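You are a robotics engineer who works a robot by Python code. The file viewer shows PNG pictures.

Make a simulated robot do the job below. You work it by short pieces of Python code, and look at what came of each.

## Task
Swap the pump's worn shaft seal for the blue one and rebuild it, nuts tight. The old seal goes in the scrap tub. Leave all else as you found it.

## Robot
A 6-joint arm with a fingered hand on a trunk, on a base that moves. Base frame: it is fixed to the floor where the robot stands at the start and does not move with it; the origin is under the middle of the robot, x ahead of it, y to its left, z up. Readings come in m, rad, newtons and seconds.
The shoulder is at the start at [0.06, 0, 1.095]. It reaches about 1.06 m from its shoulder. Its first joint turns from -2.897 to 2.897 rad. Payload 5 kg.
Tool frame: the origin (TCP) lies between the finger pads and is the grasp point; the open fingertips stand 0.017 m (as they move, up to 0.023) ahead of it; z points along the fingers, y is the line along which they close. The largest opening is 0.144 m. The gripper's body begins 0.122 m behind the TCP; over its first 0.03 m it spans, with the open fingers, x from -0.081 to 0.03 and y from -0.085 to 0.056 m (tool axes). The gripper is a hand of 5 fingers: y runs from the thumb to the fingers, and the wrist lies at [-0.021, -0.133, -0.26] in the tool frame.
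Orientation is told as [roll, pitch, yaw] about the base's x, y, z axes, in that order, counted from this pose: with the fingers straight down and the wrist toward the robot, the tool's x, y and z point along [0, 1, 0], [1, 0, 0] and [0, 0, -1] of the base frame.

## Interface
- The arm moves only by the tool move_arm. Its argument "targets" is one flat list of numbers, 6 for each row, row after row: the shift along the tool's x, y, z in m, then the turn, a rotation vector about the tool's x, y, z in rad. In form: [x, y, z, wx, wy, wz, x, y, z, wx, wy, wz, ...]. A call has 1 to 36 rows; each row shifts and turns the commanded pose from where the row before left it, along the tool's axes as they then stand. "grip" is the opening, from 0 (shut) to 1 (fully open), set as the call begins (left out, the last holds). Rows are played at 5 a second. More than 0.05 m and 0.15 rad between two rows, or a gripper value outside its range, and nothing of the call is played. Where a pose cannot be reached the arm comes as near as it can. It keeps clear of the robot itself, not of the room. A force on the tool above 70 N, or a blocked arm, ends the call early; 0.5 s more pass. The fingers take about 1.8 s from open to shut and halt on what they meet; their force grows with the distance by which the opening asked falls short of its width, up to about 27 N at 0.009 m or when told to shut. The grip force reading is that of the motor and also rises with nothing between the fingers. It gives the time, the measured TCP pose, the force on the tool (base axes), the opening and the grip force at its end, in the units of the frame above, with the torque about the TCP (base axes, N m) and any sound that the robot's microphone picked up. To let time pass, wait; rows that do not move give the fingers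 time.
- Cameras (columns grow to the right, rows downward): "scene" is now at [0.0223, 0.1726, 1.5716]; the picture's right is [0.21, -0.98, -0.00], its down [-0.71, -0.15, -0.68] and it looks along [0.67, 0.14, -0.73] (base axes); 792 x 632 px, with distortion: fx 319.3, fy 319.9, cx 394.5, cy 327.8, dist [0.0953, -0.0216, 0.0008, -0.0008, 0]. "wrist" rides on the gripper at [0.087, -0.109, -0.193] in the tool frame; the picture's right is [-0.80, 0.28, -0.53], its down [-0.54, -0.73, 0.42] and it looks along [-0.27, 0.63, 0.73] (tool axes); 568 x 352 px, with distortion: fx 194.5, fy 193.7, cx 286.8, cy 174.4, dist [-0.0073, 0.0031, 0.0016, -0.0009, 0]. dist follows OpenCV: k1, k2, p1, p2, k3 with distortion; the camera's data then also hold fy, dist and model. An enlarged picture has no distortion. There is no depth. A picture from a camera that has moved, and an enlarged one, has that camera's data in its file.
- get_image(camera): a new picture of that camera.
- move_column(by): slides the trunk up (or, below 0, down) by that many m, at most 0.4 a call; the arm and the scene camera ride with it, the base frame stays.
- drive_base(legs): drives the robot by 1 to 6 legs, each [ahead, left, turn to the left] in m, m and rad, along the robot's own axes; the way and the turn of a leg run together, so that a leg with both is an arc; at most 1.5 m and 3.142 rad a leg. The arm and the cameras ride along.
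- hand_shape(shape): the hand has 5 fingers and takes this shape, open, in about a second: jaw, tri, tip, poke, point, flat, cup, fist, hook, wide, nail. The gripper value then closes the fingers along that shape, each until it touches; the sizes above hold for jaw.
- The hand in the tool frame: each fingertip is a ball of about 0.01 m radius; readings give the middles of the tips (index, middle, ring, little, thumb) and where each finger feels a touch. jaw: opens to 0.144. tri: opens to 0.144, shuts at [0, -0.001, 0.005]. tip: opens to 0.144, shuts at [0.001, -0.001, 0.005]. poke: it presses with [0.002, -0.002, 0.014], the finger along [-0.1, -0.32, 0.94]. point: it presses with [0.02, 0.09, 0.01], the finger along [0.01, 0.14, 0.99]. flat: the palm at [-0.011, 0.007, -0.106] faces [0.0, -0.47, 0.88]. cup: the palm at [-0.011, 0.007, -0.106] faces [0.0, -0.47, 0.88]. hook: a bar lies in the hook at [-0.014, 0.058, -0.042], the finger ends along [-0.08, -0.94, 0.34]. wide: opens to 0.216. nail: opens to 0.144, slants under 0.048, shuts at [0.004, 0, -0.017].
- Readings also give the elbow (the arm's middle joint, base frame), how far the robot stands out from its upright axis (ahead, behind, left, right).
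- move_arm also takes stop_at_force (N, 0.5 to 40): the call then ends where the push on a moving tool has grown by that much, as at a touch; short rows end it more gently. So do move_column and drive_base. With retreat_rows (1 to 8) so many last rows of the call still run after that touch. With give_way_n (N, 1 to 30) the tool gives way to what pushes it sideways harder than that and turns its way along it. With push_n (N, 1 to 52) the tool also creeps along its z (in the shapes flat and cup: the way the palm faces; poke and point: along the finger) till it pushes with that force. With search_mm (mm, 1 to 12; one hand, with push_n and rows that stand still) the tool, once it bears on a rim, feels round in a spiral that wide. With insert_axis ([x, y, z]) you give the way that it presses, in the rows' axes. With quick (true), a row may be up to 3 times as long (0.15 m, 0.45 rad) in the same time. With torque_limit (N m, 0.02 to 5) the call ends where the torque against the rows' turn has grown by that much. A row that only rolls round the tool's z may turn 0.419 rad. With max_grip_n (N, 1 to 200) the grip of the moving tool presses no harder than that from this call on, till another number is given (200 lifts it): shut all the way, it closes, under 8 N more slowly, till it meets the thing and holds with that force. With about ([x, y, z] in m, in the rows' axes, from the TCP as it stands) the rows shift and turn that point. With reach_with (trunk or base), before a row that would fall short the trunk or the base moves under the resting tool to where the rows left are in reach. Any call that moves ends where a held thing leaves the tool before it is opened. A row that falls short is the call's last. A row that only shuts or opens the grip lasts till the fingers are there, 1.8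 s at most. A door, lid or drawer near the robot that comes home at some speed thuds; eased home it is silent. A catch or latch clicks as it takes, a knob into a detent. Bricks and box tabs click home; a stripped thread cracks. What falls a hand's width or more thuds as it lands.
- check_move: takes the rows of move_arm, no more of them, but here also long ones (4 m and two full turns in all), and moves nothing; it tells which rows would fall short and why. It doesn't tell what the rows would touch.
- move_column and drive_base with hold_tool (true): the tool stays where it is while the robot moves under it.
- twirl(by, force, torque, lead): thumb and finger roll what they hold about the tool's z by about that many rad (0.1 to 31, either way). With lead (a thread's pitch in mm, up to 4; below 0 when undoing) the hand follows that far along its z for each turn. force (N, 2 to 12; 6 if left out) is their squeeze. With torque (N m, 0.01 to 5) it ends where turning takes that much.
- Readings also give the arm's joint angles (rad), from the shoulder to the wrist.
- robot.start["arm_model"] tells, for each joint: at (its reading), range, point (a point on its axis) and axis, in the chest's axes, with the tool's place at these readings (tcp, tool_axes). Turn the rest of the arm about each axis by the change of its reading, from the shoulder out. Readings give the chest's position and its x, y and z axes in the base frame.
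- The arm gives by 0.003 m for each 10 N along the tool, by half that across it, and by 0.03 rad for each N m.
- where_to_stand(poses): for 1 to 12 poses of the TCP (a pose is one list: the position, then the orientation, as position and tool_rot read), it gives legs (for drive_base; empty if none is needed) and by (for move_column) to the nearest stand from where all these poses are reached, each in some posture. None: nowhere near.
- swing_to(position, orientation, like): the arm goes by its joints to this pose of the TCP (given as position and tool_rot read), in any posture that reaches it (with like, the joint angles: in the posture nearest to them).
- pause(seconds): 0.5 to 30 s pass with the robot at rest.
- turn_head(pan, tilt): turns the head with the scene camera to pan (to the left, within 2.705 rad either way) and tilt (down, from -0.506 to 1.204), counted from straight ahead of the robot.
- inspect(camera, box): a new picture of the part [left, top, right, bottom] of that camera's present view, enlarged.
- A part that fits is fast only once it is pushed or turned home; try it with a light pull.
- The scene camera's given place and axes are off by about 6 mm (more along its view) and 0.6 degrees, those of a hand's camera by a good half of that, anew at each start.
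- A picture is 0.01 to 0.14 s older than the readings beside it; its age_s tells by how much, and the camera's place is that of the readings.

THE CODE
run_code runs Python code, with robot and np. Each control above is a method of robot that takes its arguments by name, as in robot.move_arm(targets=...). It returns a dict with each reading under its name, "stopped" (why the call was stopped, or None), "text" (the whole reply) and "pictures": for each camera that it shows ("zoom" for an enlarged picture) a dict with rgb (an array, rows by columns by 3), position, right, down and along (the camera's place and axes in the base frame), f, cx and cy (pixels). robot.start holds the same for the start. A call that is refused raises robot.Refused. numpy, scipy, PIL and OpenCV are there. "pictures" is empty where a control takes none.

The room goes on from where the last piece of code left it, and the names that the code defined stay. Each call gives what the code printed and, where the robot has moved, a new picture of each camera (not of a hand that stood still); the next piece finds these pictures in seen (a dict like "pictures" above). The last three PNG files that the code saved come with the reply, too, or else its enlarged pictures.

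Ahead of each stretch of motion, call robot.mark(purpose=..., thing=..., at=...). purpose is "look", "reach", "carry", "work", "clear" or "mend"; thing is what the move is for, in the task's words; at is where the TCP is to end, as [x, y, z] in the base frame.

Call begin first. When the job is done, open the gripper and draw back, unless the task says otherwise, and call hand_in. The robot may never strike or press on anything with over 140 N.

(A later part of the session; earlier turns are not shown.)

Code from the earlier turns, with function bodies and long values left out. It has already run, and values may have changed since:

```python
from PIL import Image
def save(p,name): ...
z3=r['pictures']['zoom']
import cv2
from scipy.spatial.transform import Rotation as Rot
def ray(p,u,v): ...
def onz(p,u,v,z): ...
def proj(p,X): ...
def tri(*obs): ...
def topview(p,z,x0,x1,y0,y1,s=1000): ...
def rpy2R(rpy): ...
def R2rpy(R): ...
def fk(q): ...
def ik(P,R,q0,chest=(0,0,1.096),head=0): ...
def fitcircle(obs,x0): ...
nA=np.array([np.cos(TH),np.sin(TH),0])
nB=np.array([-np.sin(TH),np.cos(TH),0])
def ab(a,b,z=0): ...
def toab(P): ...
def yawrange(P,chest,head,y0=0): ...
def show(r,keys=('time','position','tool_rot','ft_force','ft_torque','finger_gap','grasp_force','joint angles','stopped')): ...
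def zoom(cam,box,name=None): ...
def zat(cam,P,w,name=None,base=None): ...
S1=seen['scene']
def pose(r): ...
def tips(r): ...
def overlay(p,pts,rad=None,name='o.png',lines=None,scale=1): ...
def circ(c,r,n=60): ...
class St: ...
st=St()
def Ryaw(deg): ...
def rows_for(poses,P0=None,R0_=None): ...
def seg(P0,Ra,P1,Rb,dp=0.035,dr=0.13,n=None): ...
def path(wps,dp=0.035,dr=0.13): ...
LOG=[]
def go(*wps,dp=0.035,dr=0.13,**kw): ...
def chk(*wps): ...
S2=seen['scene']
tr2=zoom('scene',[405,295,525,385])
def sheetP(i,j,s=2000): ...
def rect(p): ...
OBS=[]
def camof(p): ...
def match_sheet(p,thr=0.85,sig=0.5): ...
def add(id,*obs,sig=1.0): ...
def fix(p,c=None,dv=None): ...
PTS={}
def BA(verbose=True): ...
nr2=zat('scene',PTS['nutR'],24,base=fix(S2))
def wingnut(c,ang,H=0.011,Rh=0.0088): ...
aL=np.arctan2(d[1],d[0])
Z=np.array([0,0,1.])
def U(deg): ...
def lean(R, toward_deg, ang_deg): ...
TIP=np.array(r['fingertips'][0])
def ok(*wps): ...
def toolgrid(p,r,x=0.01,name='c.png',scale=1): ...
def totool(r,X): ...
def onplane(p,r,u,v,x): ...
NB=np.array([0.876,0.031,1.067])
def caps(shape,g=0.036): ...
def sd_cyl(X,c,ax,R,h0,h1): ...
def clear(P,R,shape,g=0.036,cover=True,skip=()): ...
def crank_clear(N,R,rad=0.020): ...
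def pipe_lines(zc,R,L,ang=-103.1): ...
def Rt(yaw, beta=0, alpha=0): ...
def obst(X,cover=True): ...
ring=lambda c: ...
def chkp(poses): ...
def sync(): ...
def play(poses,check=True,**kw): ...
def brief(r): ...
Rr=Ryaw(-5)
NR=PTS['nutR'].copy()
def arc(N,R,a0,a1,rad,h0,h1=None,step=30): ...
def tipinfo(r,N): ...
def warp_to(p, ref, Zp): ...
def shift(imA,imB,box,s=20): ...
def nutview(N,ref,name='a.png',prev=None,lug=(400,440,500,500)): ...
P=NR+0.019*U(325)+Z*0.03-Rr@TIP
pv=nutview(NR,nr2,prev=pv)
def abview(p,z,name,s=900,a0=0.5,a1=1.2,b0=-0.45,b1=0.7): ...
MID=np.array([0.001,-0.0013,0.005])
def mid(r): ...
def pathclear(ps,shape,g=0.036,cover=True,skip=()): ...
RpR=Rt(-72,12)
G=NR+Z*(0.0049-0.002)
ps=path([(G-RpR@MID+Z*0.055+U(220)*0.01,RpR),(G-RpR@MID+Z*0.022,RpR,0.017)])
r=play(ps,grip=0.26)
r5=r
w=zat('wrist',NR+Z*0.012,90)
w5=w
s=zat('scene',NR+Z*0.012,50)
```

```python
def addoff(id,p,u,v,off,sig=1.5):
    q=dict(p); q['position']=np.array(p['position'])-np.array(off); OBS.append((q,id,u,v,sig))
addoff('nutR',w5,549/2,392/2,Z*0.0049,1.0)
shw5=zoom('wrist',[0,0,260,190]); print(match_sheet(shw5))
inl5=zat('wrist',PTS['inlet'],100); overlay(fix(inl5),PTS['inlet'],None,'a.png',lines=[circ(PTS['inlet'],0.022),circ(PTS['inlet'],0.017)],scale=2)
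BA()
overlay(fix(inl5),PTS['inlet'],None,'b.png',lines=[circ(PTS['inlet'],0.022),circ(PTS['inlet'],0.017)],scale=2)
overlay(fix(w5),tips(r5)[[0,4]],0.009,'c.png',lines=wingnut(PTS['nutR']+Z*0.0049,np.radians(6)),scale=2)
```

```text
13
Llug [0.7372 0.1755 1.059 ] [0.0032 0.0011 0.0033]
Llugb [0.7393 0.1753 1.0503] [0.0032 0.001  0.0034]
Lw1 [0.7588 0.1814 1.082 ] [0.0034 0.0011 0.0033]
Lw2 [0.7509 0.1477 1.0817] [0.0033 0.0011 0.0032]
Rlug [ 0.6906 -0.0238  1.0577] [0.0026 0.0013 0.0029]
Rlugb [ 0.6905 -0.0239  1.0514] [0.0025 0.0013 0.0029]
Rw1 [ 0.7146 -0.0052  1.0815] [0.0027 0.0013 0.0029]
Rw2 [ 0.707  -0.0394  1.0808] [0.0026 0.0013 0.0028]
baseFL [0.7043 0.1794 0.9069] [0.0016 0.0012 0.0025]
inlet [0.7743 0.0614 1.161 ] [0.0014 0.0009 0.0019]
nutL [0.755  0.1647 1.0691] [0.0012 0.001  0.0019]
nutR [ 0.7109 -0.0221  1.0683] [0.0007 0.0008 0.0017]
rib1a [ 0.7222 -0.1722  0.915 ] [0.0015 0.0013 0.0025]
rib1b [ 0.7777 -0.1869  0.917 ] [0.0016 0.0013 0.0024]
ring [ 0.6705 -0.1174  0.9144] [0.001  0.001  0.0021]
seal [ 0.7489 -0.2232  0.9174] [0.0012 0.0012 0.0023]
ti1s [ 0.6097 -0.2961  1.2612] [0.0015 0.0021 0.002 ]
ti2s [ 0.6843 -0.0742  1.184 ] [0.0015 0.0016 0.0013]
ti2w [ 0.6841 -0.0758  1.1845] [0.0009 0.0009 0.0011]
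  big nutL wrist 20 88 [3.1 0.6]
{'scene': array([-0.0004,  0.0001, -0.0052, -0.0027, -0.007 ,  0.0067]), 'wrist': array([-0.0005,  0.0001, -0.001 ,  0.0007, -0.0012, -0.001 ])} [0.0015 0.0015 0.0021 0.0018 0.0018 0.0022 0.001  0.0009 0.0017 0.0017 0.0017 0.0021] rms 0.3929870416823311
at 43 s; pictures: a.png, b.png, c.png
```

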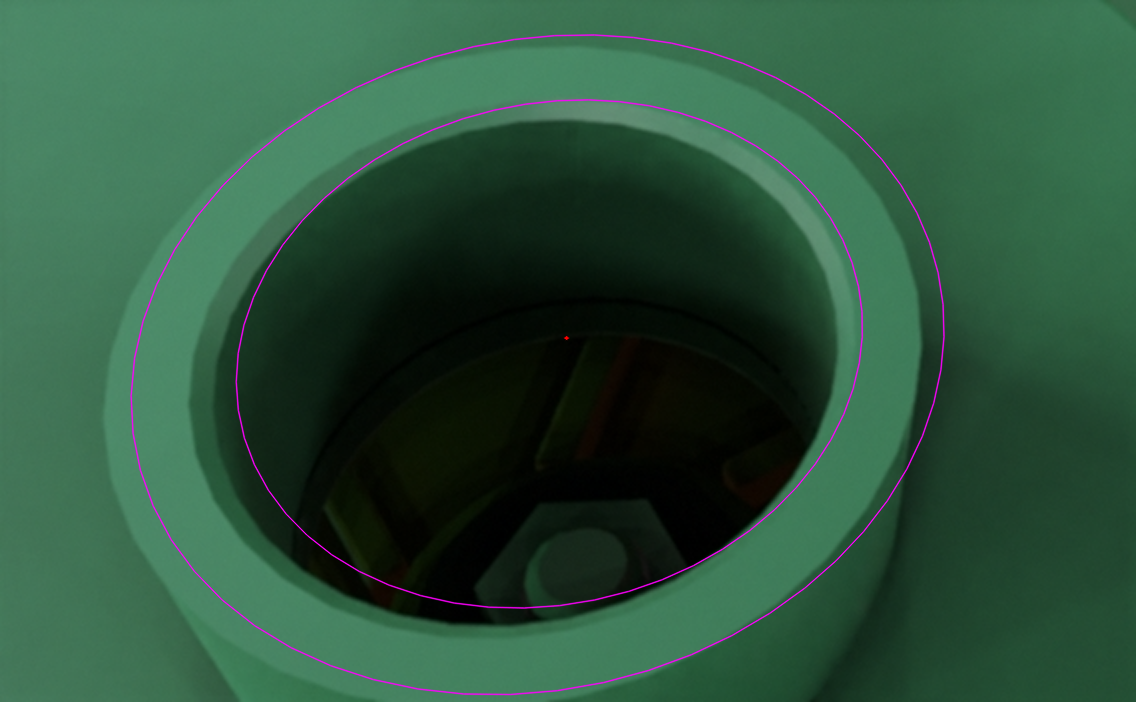

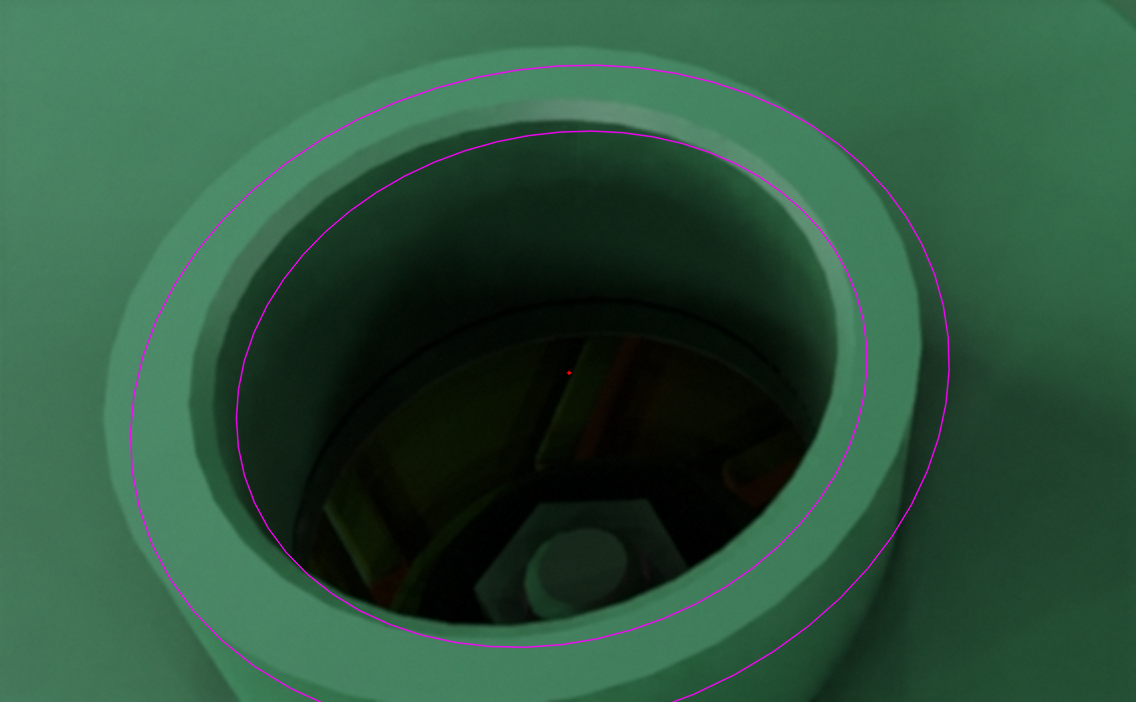

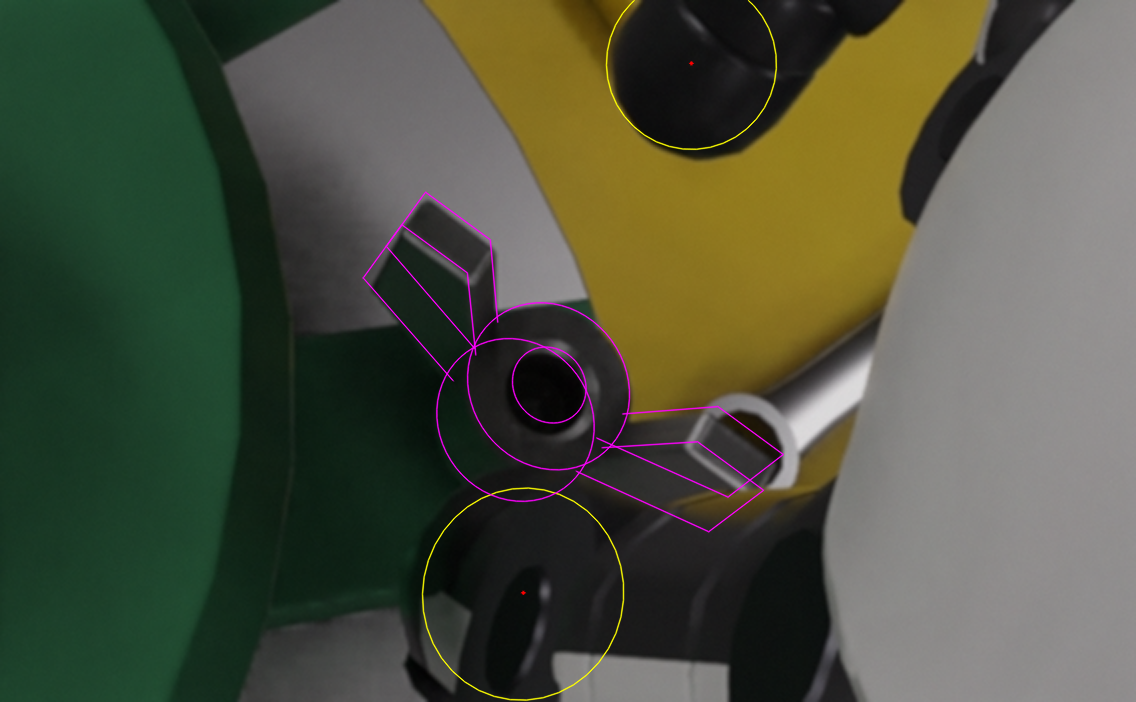

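```python
add('inlet',(inl5,543/2,348/2),sig=2); BA(False)
NR=PTS['nutR'].copy(); NL=PTS['nutL'].copy(); print(NR,NL,PTS['inlet'])
PC=np.array([*PTS['inlet'][:2],NR[2]-0.019])
sync(); MID=np.array([0.0007,-0.0008,0.0048])
G=NR+Z*(0.0049-0.002)
r=go((G-RpR@MID,RpR),dp=0.011,stop_at_force=4); brief(r); print(mid(r),G)
r=play([(st.P,st.R)],grip=0,max_grip_n=8); brief(r); print(mid(r),r['fingertips'][0],r['fingertips'][4])
w=zat('wrist',NR+Z*0.012,90); overlay(fix(w),tips(r)[[0,4]],0.009,'a.png',lines=wingnut(NR+Z*0.0049,np.radians(6)),scale=2)
s=zat('scene',NR+Z*0.012,50); overlay(fix(s),tips(r)[[0,4]],0.009,'b.png',lines=wingnut(NR+Z*0.0049,np.radians(6)))
```

```text
big nutL wrist 20 88 [3.3 0.6]
{'scene': array([-0.0005, -0.0003, -0.005 , -0.0033, -0.0067,  0.0076]), 'wrist': array([-0.0002,  0.0002, -0.0004,  0.0004, -0.0019, -0.0002])} [0.0014 0.0015 0.0021 0.0018 0.0018 0.0022 0.001  0.0008 0.0017 0.0017 0.0017 0.0021] rms 0.41065292624871313
[ 0.711  -0.0224  1.0681] [0.7555 0.1644 1.0687] [0.7763 0.0609 1.1599]
t 44.7 P [0.7089, -0.0255, 1.0763] rot [ 12.3   0.  -72. ] F [-0.3, 0.0, -0.2] T [-0.01, 0.02, -0.05] gap 0.0361 gf 0.0 stop None []
[ 0.7101 -0.0244  1.0718] [ 0.711  -0.0224  1.071 ]
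t 46.4 P [0.7085, -0.0255, 1.0759] rot [ 12.3   0.  -72. ] F [-0.7, 0.3, 0.9] T [0.0, 0.0, 0.03] gap 0.0102 gf 8.1 stop None ['mean force: [-0.02, 0.49, 0.09]', 'touch: [[0.0007, 0.0059, 0.0064], -, -, -, [0.0014, -0.0111, 0.0048]]']
[ 0.7095 -0.0213  1.0713] [0.0024, 0.0122, 0.0065] [0.0001, -0.0196, 0.0035]
at 46 s; pictures: scene, wrist, a.png, b.png
```

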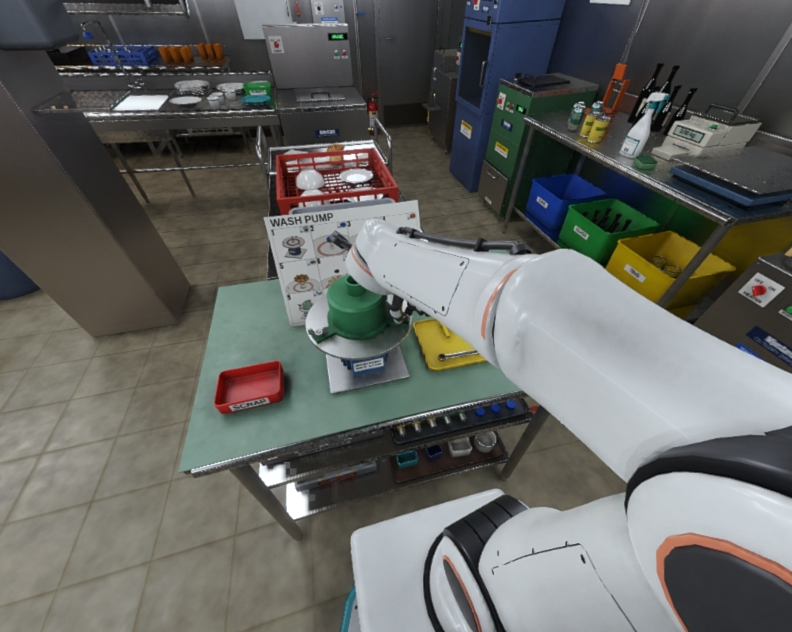

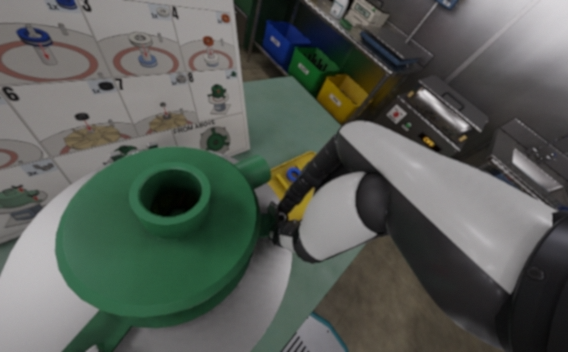

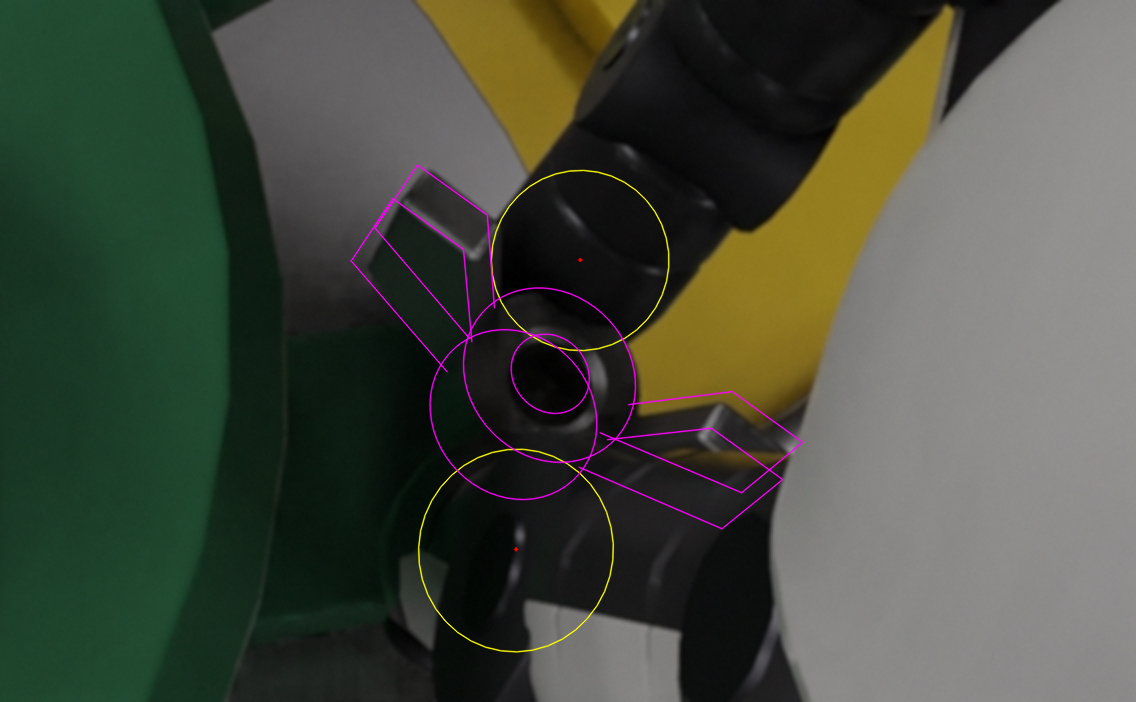

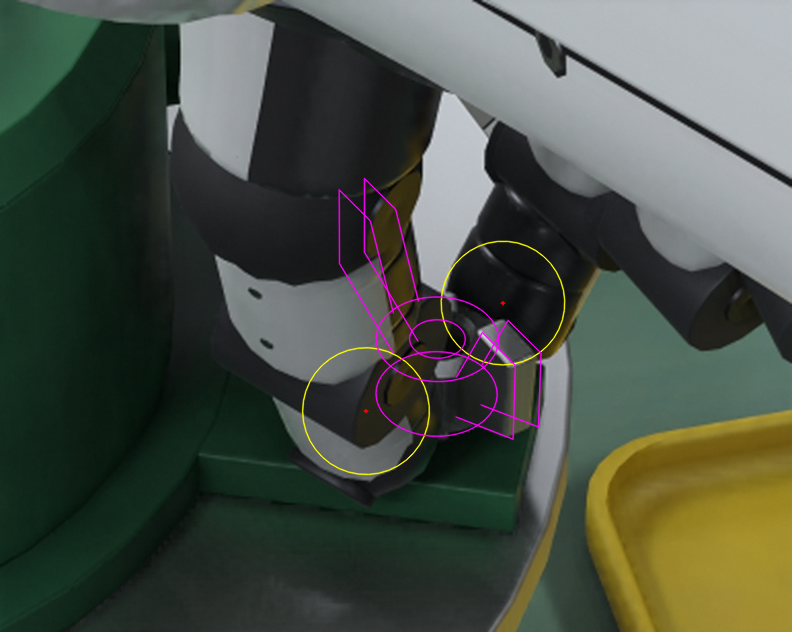

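```python
def touches(r):
    t=r.get('touch'); 
    if isinstance(t,str): t=eval(t.replace(' -,',' None,').replace('[-,','[None,').replace(' -]',' None]').replace(' -,',' None,'))
    return t
def tmid(r):
    t=touches(r); return (np.array(t[0])+np.array(t[4]))/2
def toworld(r,x): P,R=pose(r); return P+R@np.array(x)
print(r.get('touch'),touches(r))
TEACH={}; TEACH['R_stud']=r; print(toworld(r,tmid(r)),NR)
robot.mark(purpose="carry",thing="right wing nut",at=list(ab(0.66,-0.22,0.917)))
r=go((st.P+Z*0.014,None),dp=0.004,stop_at_force=4); brief(r); print(tmid(r))
s=zat('scene',NR+Z*0.012,50,'a.png'); w=zat('wrist',NR+Z*0.022,90,'b.png')
```

```text
[[0.0007, 0.0059, 0.0064], None, None, None, [0.0014, -0.0111, 0.0048]] [[0.0007, 0.0059, 0.0064], None, None, None, [0.0014, -0.0111, 0.0048]]
[ 0.7098 -0.0223  1.0707] [ 0.711  -0.0224  1.0681]
t 47.8 P [0.7102, -0.026, 1.0878] rot [ 12.3   0.  -72. ] F [0.7, -0.3, 0.1] T [0.03, 0.02, -0.01] gap 0.0102 gf 8.1 stop None ['touch: [[0.0002, 0.0067, 0.0059], -, -, -, [0.0007, -0.0103, 0.005]]']
[ 0.0004 -0.0018  0.0054]
at 48 s; pictures: scene, wrist, a.png, b.png
```

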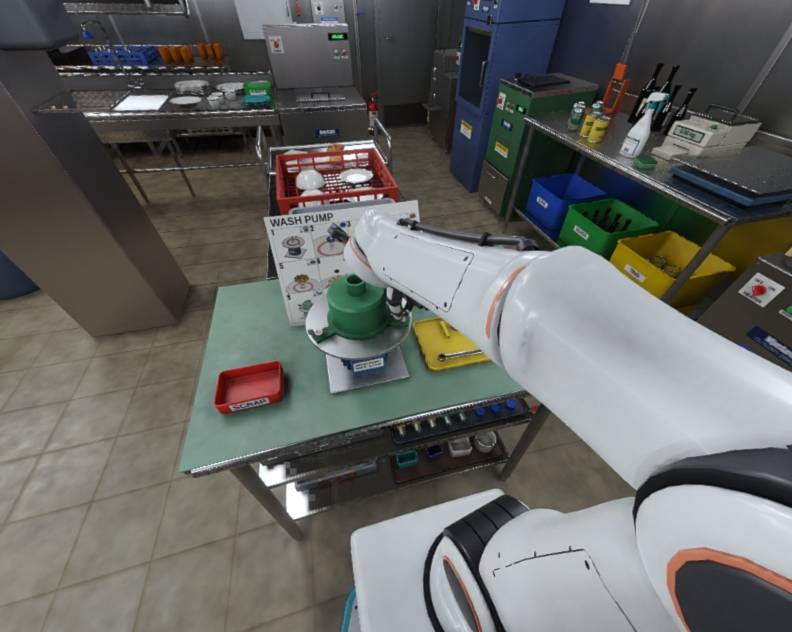

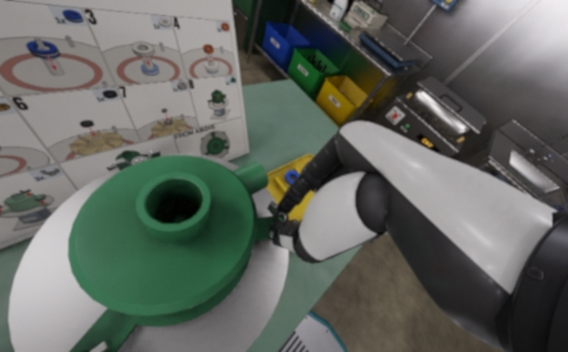

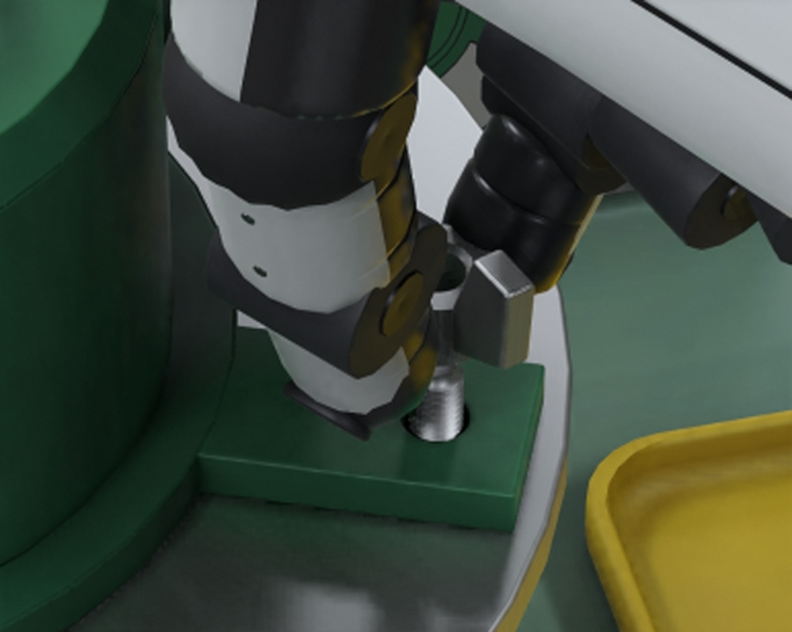

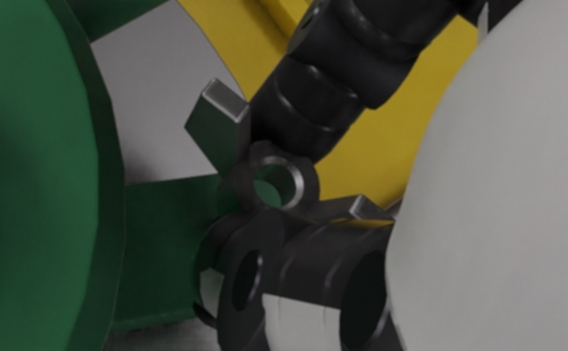

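```python
TM=np.array([0.0005,-0.002,0.0055])
DR=ab(0.67,-0.22,0.903)
ps=path([(st.P+Z*0.012+U(250)*0.012,None,0.017),(st.P+Z*0.015+U(250)*0.08,None),(DR+Z*0.07-RpR@TM,None,0.045),(DR+Z*0.022-RpR@TM,None,0.025)])
print(pathclear(ps,'tip',0.012))
r=play(ps); brief(r)
r=go((DR+Z*0.002-RpR@TM,None),dp=0.003,stop_at_force=2); brief(r); print(toworld(r,tmid(r)),r['fingertips'][0],r['fingertips'][4])
w=zat('wrist',toworld(r,TM),90,'a.png')
```

```text
(0.0151, 'table')
t 51.3 P [0.5999, -0.3694, 0.9292] rot [ 12.3   0.1 -72. ] F [0.4, 0.6, -1.3] T [0.02, 0.0, 0.01] gap 0.0103 gf 7.9 stop None ['touch: [[0.0011, 0.0058, 0.0065], -, -, -, [0.001, -0.0109, 0.0044]]']
t 53.1 P [0.6016, -0.3687, 0.9175] rot [ 12.3   0.1 -72. ] F [-0.6, 0.0, -1.3] T [-0.01, 0.0, -0.04] gap 0.0103 gf 7.7 stop stopped in row 6: the force on the tool changed by as much as was asked; the commanded pose now lies on the row's line, as far along as the tool got ['touch: [[0.0008, 0.0061, 0.0056], -, -, -, [0.0021, -0.0103, 0.0055]]', "stopped in row 6: the force on the tool changed by as much as was asked; the commanded pose now lies on the row's line, as far along as the tool got"]
[ 0.6034 -0.3659  0.9124] [0.0024, 0.0137, 0.006] [0.0008, -0.0184, 0.0046]
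at 53 s; pictures: scene, wrist, a.png
```

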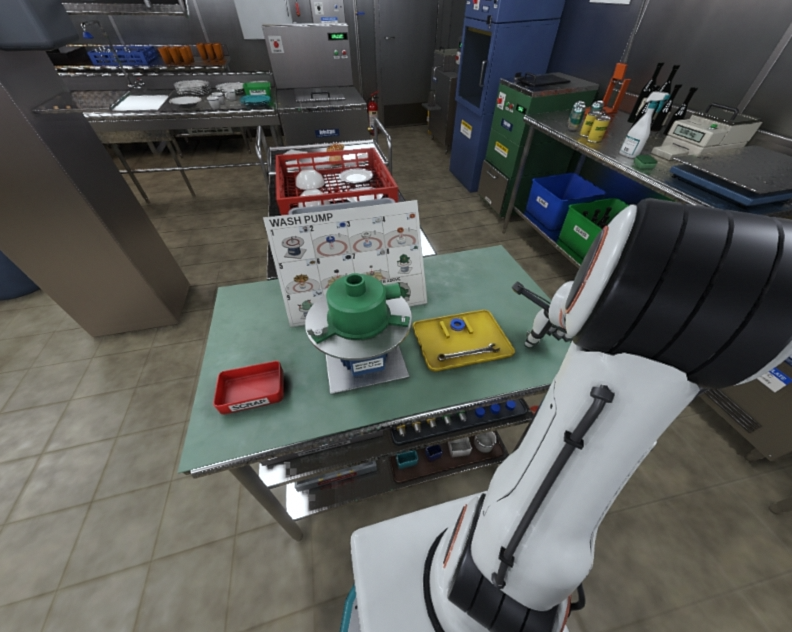

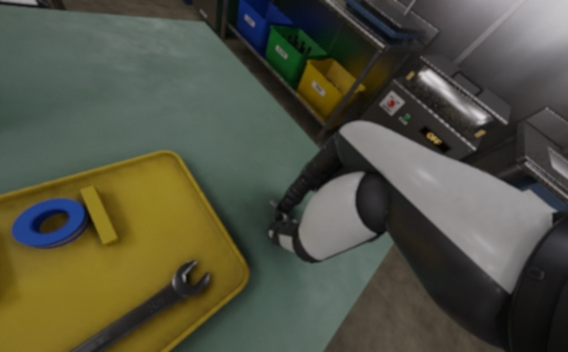

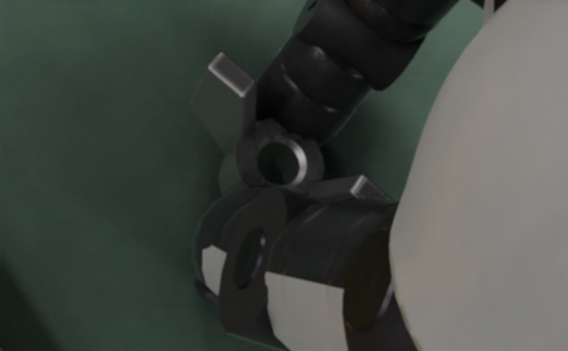

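```python
TEACH['R_table']=r
tw6=zat('wrist',PTS['seal'],130); Image.fromarray(tw6['rgb']).resize((1136,702),Image.BICUBIC).save('a.png')
tw6b=zoom('wrist',[60,230,260,352]); Image.fromarray(tw6b['rgb']).resize((1136,702),Image.BICUBIC).save('b.png')
robot.mark(purpose="clear",thing="right wing nut",at=list(st.P+Z*0.05))
r=play([(st.P,st.R)],grip=0.24); brief(r)
r=go((st.P+Z*0.05,None),dp=0.02); brief(r)
wR=zat('wrist',toworld(TEACH['R_table'],TM),80); Image.fromarray(wR['rgb']).resize((1136,702),Image.BICUBIC).save('c.png')
```

```text
t 54.8 P [0.6016, -0.3687, 0.9178] rot [ 12.3   0.1 -72. ] F [0.9, 0.2, 0.6] T [0.02, 0.02, 0.02] gap 0.0353 gf 0.1 stop None ['mean force: [-0.02, 0.23, -0.12]', 'touch: [-, -, -, -, [-0.0076, -0.0345, 0.0173]]']
t 55.9 P [0.6028, -0.3694, 0.968] rot [ 12.3   0.  -72. ] F [0.2, -0.1, -0.1] T [0.04, 0.03, -0.02] gap 0.0335 gf 0.2 stop None []
at 56 s; pictures: scene, wrist, a.png, b.png, c.png
```

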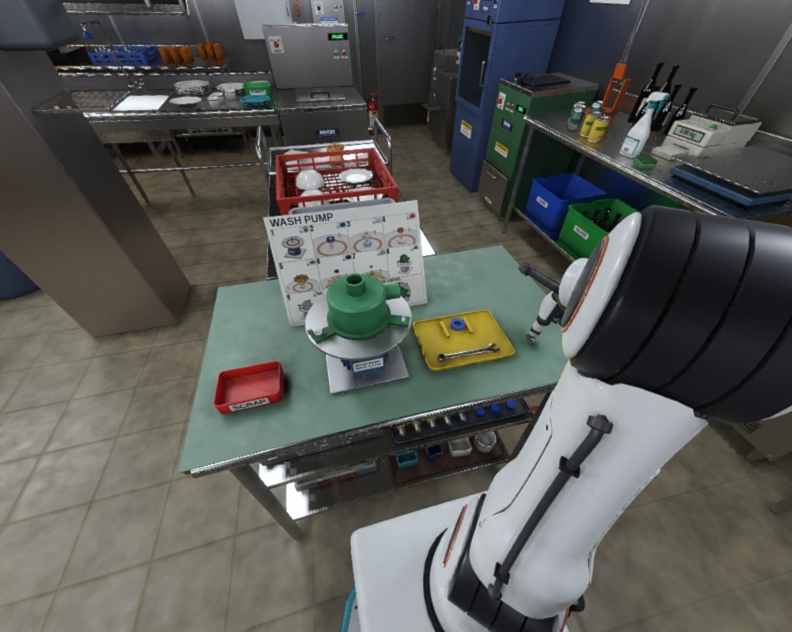

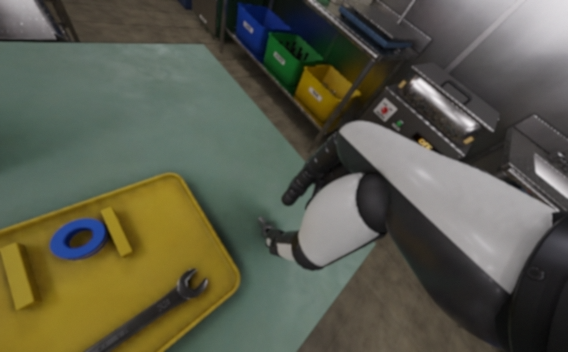

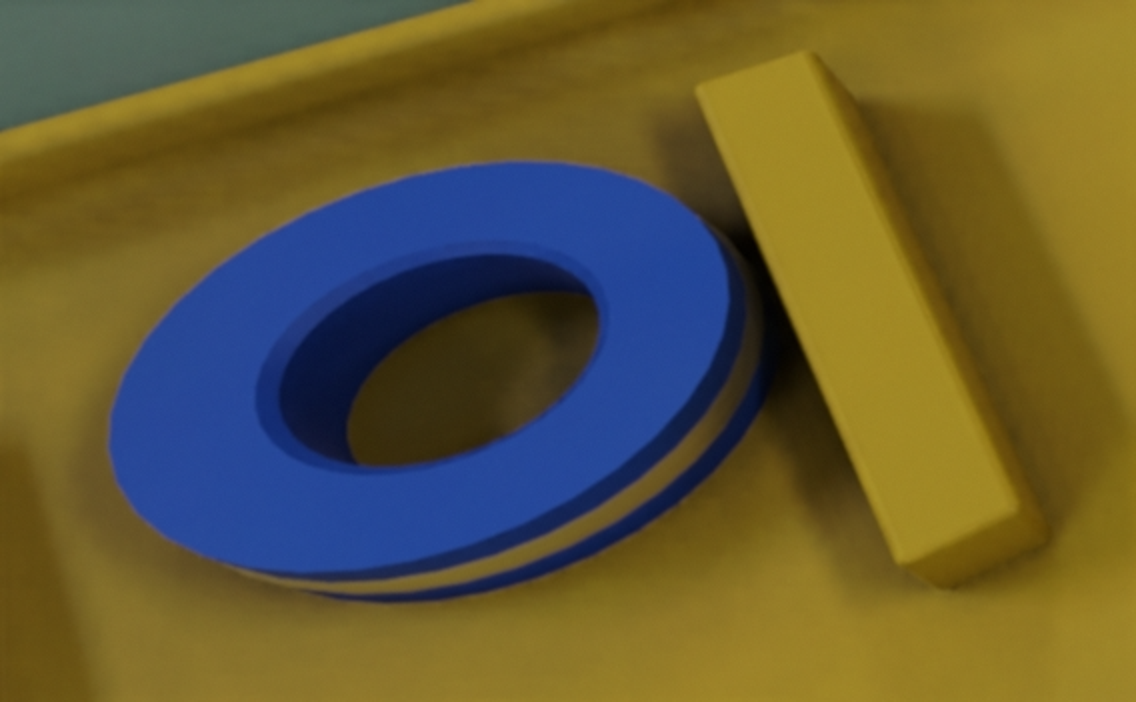

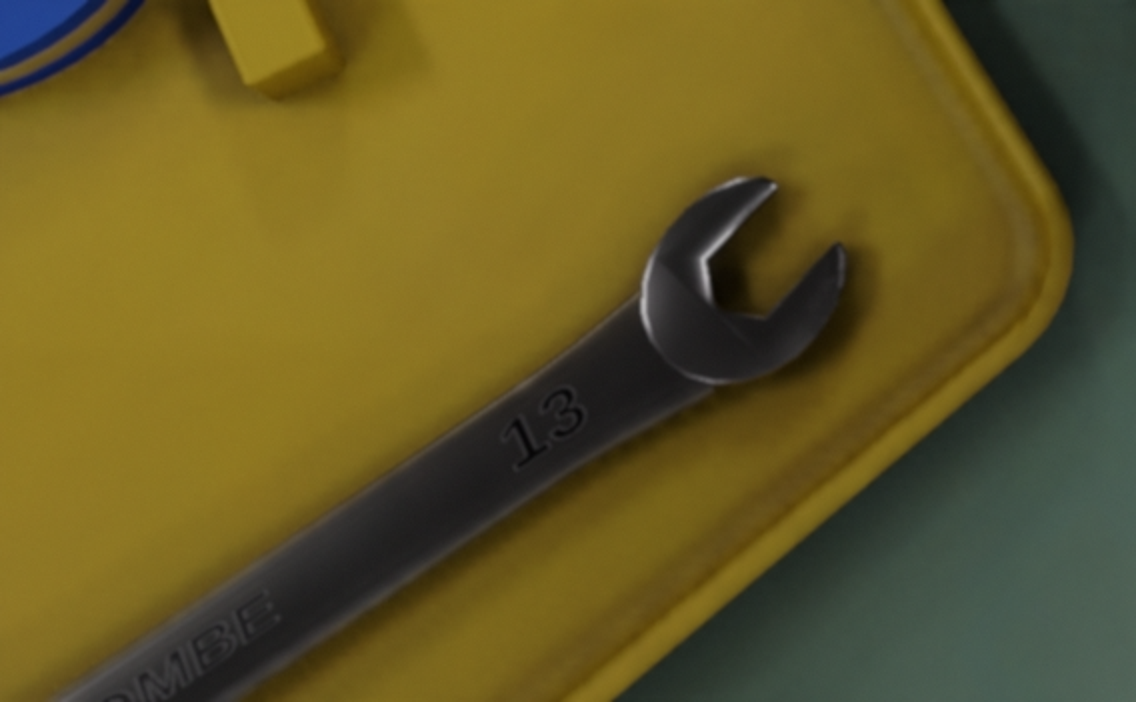

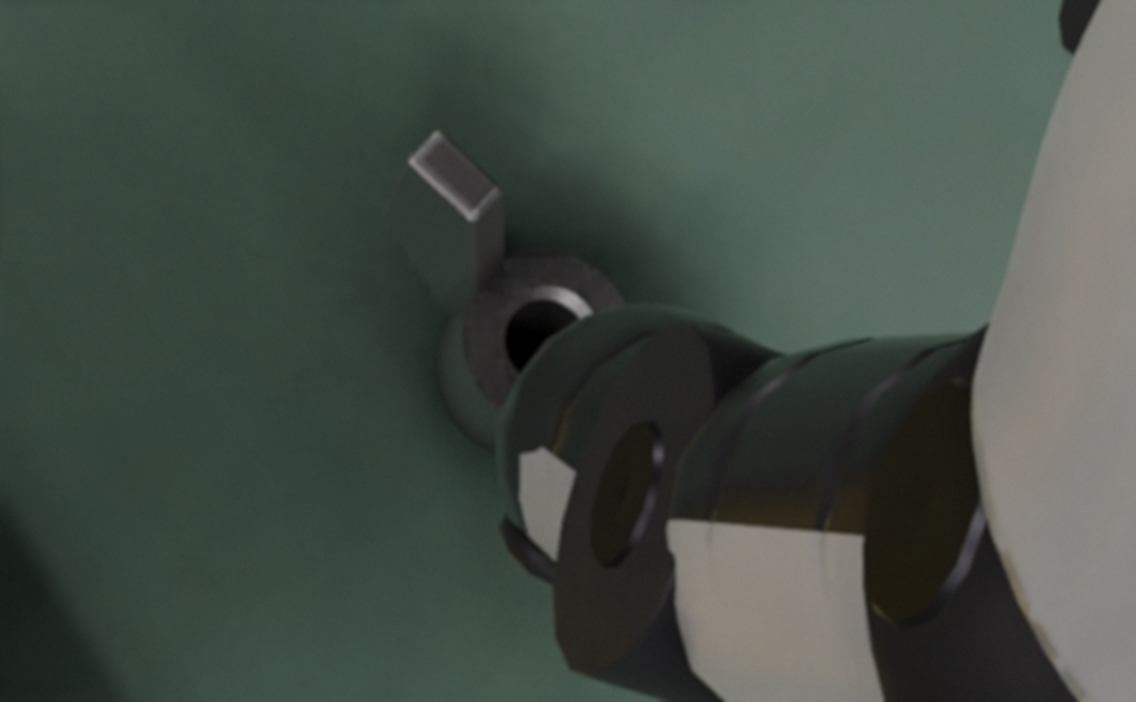

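```python
print(toworld(LOG[-2],touches(LOG[-2])[4]))
add('seal',(tw6,434/2,356/2),sig=2)
add('rib2a',(z3,472,314),(tr2,442,259),(tw6,960/2,535/2),sig=2); add('rib2b',(z3,483,223),(tr2,393,166),(tw6,755/2,72/2),sig=2)
add('jaw1',(z3,590,446),(tr2,603,340),(tw6b,774/2,186/2),sig=2); add('jaw2',(z3,599,479),(tr2,630,367),(tw6b,840/2,245/2),sig=2)
BA()
NR=PTS['nutR'].copy(); NL=PTS['nutL'].copy(); PC=np.array([*PTS['inlet'][:2],NR[2]-0.019])
CH=np.array([0.201,0.1065,1.0956]); HD=-0.232
def armpts(q):
    _,_,pts=fk(q); C=Rot.from_euler('z',HD).as_matrix(); return pts@C.T+CH
def los(q,X):
    a=armpts(q); cam=np.array(S2['position']); T=np.linspace(0,1,40)[:,None]; Ls=cam+(X-cam)*T; m=9
    for p0,p1,rad in ((a[1],a[3],0.085),(a[3],a[4],0.075),(a[4],a[5],0.06),(a[5],a[6],0.05)):
        Sg=p0+(p1-p0)*T; m=min(m,np.linalg.norm(Ls[:,None]-Sg[None],axis=2).min()-rad)
    return round(m,3)
def ikw(P,R,q0=None): return ik(P,R,st.r['joint angles'] if q0 is None else q0,CH,HD)
q=np.array(r5['joint angles'])
for yaw in (-20,-40,-60,-80,-100,-120,-140):
    R=Ryaw(yaw); P=NL+Z*0.008-R@TIP; q,e=ikw(P,R,q)
    print(yaw,crank_clear(NL,R,0.019),q.round(2),round(e,4),'los',los(q,NL))
for yaw,b in ((-120,15),(-135,8),(-150,0),(-170,0)):
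    R=Rt(yaw,b); P=NL+Z*0.003-R@MID; q,e=ikw(P,R,q); print(yaw,b,clear(P,R,'tip',0.04,skip=('plate',)),q.round(2),round(e,4),los(q,NL))
```

```text
[ 0.5874 -0.337   0.8993]
Llug [0.7375 0.1753 1.0592] [0.0032 0.001  0.0033]
Llugb [0.7396 0.1752 1.0505] [0.0032 0.001  0.0033]
Lw1 [0.7592 0.1812 1.0822] [0.0034 0.001  0.0032]
Lw2 [0.7512 0.1475 1.0819] [0.0033 0.001  0.0032]
Rlug [ 0.6907 -0.0238  1.0576] [0.0026 0.0013 0.0029]
Rlugb [ 0.6906 -0.0239  1.0513] [0.0025 0.0013 0.0029]
Rw1 [ 0.7147 -0.0053  1.0814] [0.0027 0.0013 0.0028]
Rw2 [ 0.7071 -0.0394  1.0807] [0.0026 0.0013 0.0028]
baseFL [0.7049 0.1795 0.9069] [0.0016 0.0012 0.0024]
inlet [0.7763 0.0609 1.1601] [0.0009 0.0009 0.0018]
jaw1 [ 0.64   -0.2728  0.9113] [0.001  0.001  0.0022]
jaw2 [ 0.625  -0.2738  0.9092] [0.001  0.001  0.0022]
nutL [0.7557 0.1645 1.069 ] [0.0011 0.0009 0.0019]
nutR [ 0.7111 -0.0222  1.0682] [0.0007 0.0008 0.0017]
rib1a [ 0.7222 -0.1721  0.9145] [0.0015 0.0012 0.0024]
rib1b [ 0.7777 -0.1869  0.9164] [0.0016 0.0012 0.0024]
rib2a [ 0.7057 -0.2405  0.9134] [0.0011 0.0009 0.0022]
rib2b [ 0.7614 -0.2552  0.9153] [0.0014 0.001  0.0022]
ring [ 0.6706 -0.1173  0.914 ] [0.001  0.0009 0.002 ]
seal [ 0.749  -0.2233  0.9164] [0.001  0.0009 0.0019]
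ti1s [ 0.6096 -0.2962  1.2609] [0.0015 0.0021 0.0021]
ti2s [ 0.6842 -0.0742  1.184 ] [0.0015 0.0016 0.0013]
ti2w [ 0.6841 -0.0758  1.1845] [0.0009 0.0009 0.0012]
  big nutL wrist 20 88 [3.3 0.7]
{'scene': array([-0.0005, -0.0006, -0.0048, -0.0033, -0.0069,  0.0086]), 'wrist': array([-0.0001, -0.    , -0.0004, -0.0001, -0.0025,  0.0007])} [0.0012 0.0015 0.0019 0.0017 0.0017 0.0019 0.0009 0.0008 0.0017 0.0014 0.0015 0.0018] rms 0.40573238130365713
-20 (0.0094, 'cover') [-0.61 -0.41  0.    2.32 -0.83  0.95  0.79] 0.0 los -0.04
-40 (0.0101, 'cover') [-0.78 -0.24  0.    2.18 -1.06  1.28  1.19] 0.0 los -0.053
-60 (0.0106, 'cover') [-0.84 -0.03  0.    1.97 -1.13  1.58  1.4 ] 0.0 los -0.048
-80 (0.0108, 'cover') [-0.83  0.19  0.    1.72 -1.17  1.87  1.51] 0.0 los -0.055
-100 (0.0108, 'cover') [-0.77  0.39  0.    1.45 -1.23  2.16  1.56] 0.0 los -0.058
-120 (0.0106, 'cover') [-0.69  0.58  0.    1.16 -1.36  2.51  1.53] 0.0 los -0.074
-140 (0.0101, 'cover') [-0.6   0.72  0.    0.94 -1.52  2.86  1.46] 0.0091 los -0.071
-120 15 (0.0065, 'cover') [-0.68  0.29  0.    1.63 -1.23  2.05  2.01] 0.0 -0.036
-135 8 (0.0112, 'cover') [-0.59  0.42  0.    1.42 -1.24  2.34  1.89] 0.0 -0.032
-150 0 (0.0146, 'cover') [-0.49  0.52  0.    1.25 -1.27  2.63  1.76] 0.0 -0.025
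-170 0 (0.0293, 'cover') [-0.42  0.57  0.    1.19 -1.2   2.76  1.95] 0.0 -0.014
at 56 s; pictures: none, as the robot has not moved
```

```python
sync()
Rl=Ryaw(-80)
Pt=NL+0.0205*U(77-54)+Z*0.024   # behind the outer wing (77 deg), anticlockwise
Pl=Pt-Rl@TIP
ps=path([(st.P+Z*0.10,Rt(-74,8),0.045),(ab(0.64,0.0,1.19),Rt(-76,4),0.048),(Pl+Z*0.115-nA*0.02-nB*0.06,Rl,0.048),(Pl+Z*0.06,Rl,0.04),(Pl,Rl,0.02)])
print(len(ps),pathclear(ps,'point'),chkp(ps))
robot.mark(purpose="reach",thing="left wing nut",at=list(Pl))
r=robot.hand_shape(shape="point")
r=play(ps); brief(r); tipinfo(r,NL)
w7=zat('wrist',NL+Z*0.008,70); overlay(fix(w7),tips(r)[0],0.009,'a.png',lines=wingnut(NL,aL),scale=2)
```

```text
24 (0.034, 'plate') every row is in reach
t 63.5 P [0.7387, 0.2565, 1.093] rot [ -0.3  -0.1 -80.1] F [0.5, 0.6, -0.1] T [0.0, 0.0, 0.01] gap 0.1364 gf 0.0 stop None []
  tip ang 24.2 rad 0.0185 h 0.0245  Ftan 0.3 Frad 0.7 Fz -0.1 [0.0189, 0.089, -0.0004]
at 64 s; pictures: scene, wrist, a.png
```

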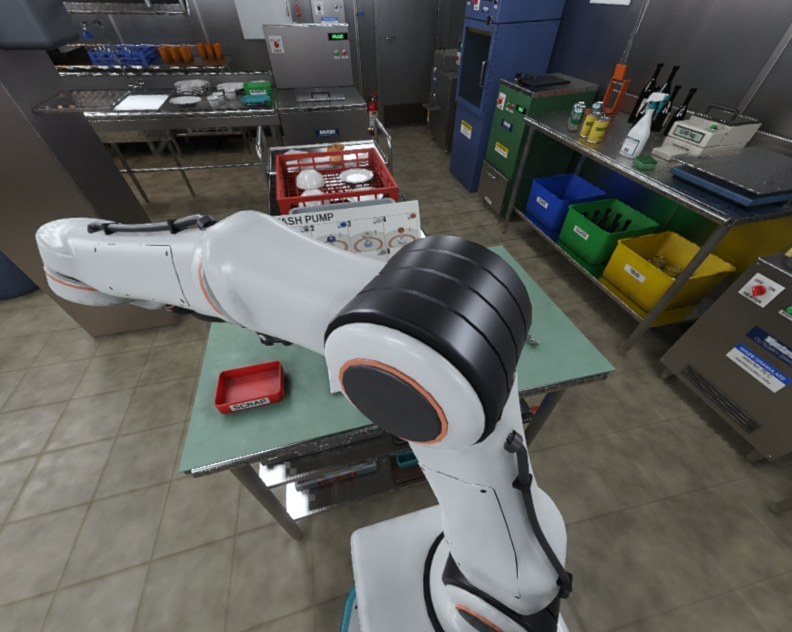

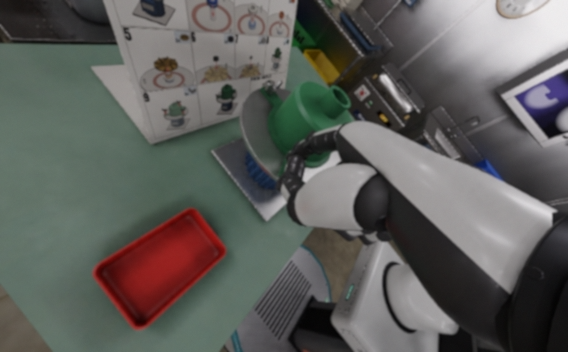

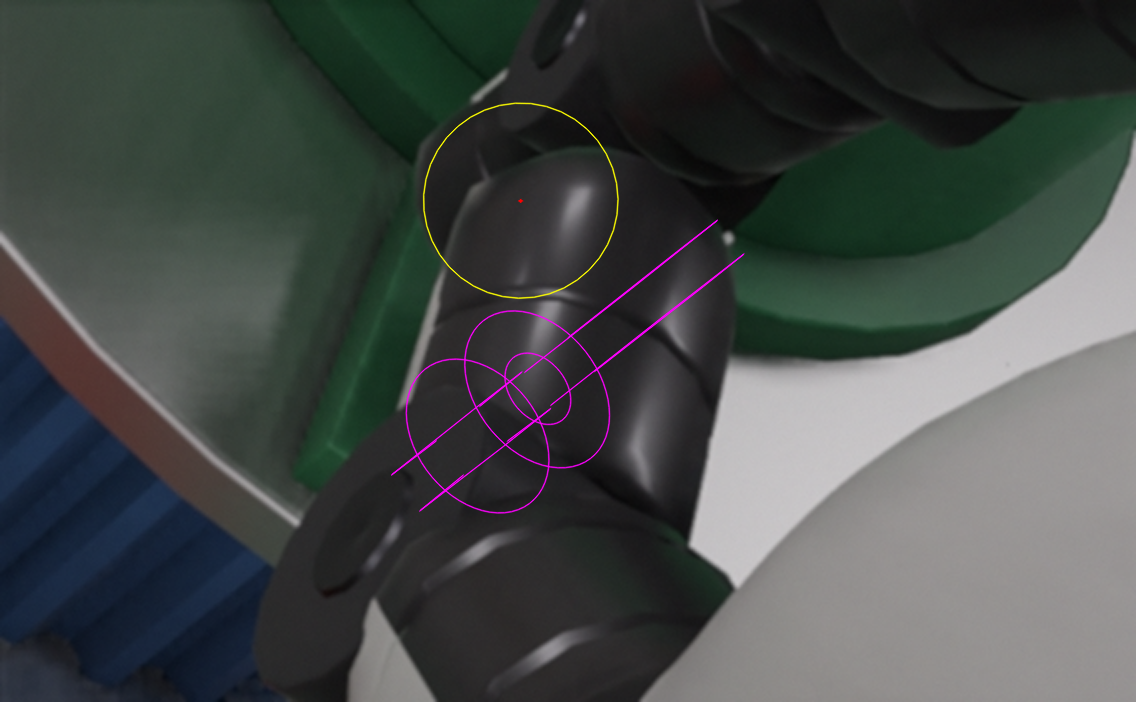

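```python
wB7=zat('wrist',NB,50); overlay(fix(wB7),NB,None,'a.png',scale=2)
sync(); TIP=np.array([0.0197,0.089,-0.0003])
robot.mark(purpose="work",thing="left wing nut",at=list(NL+0.018*U(150)+Z*0.011-Rl@TIP))
r=play(seg(st.P,st.R,NL+0.0198*U(25)+Z*0.005-Rl@TIP,Rl,dp=0.01)+arc(NL,Rl,25,145,0.0185,0.005,step=12),stop_at_force=12); brief(r); tipinfo(r,NL)
w=zat('wrist',NL+Z*0.008,70); overlay(fix(w),tips(r)[0],0.009,'b.png',lines=wingnut(NL,np.radians(190)),scale=2)
```

```text
t 66.8 P [0.7075, 0.2591, 1.0726] rot [  0.1   0.2 -79.7] F [0.0, 2.1, -0.1] T [0.11, 0.03, 0.11] gap 0.1364 gf 0.1 stop None ['touch: [[0.0122, 0.098, -0.0042], -, -, -, -]']
  tip ang 142.3 rad 0.0190 h 0.0036  Ftan -1.7 Frad 1.3 Fz -0.1 [0.0178, 0.0876, -0.0002]
at 67 s; pictures: scene, wrist, a.png, b.png
```

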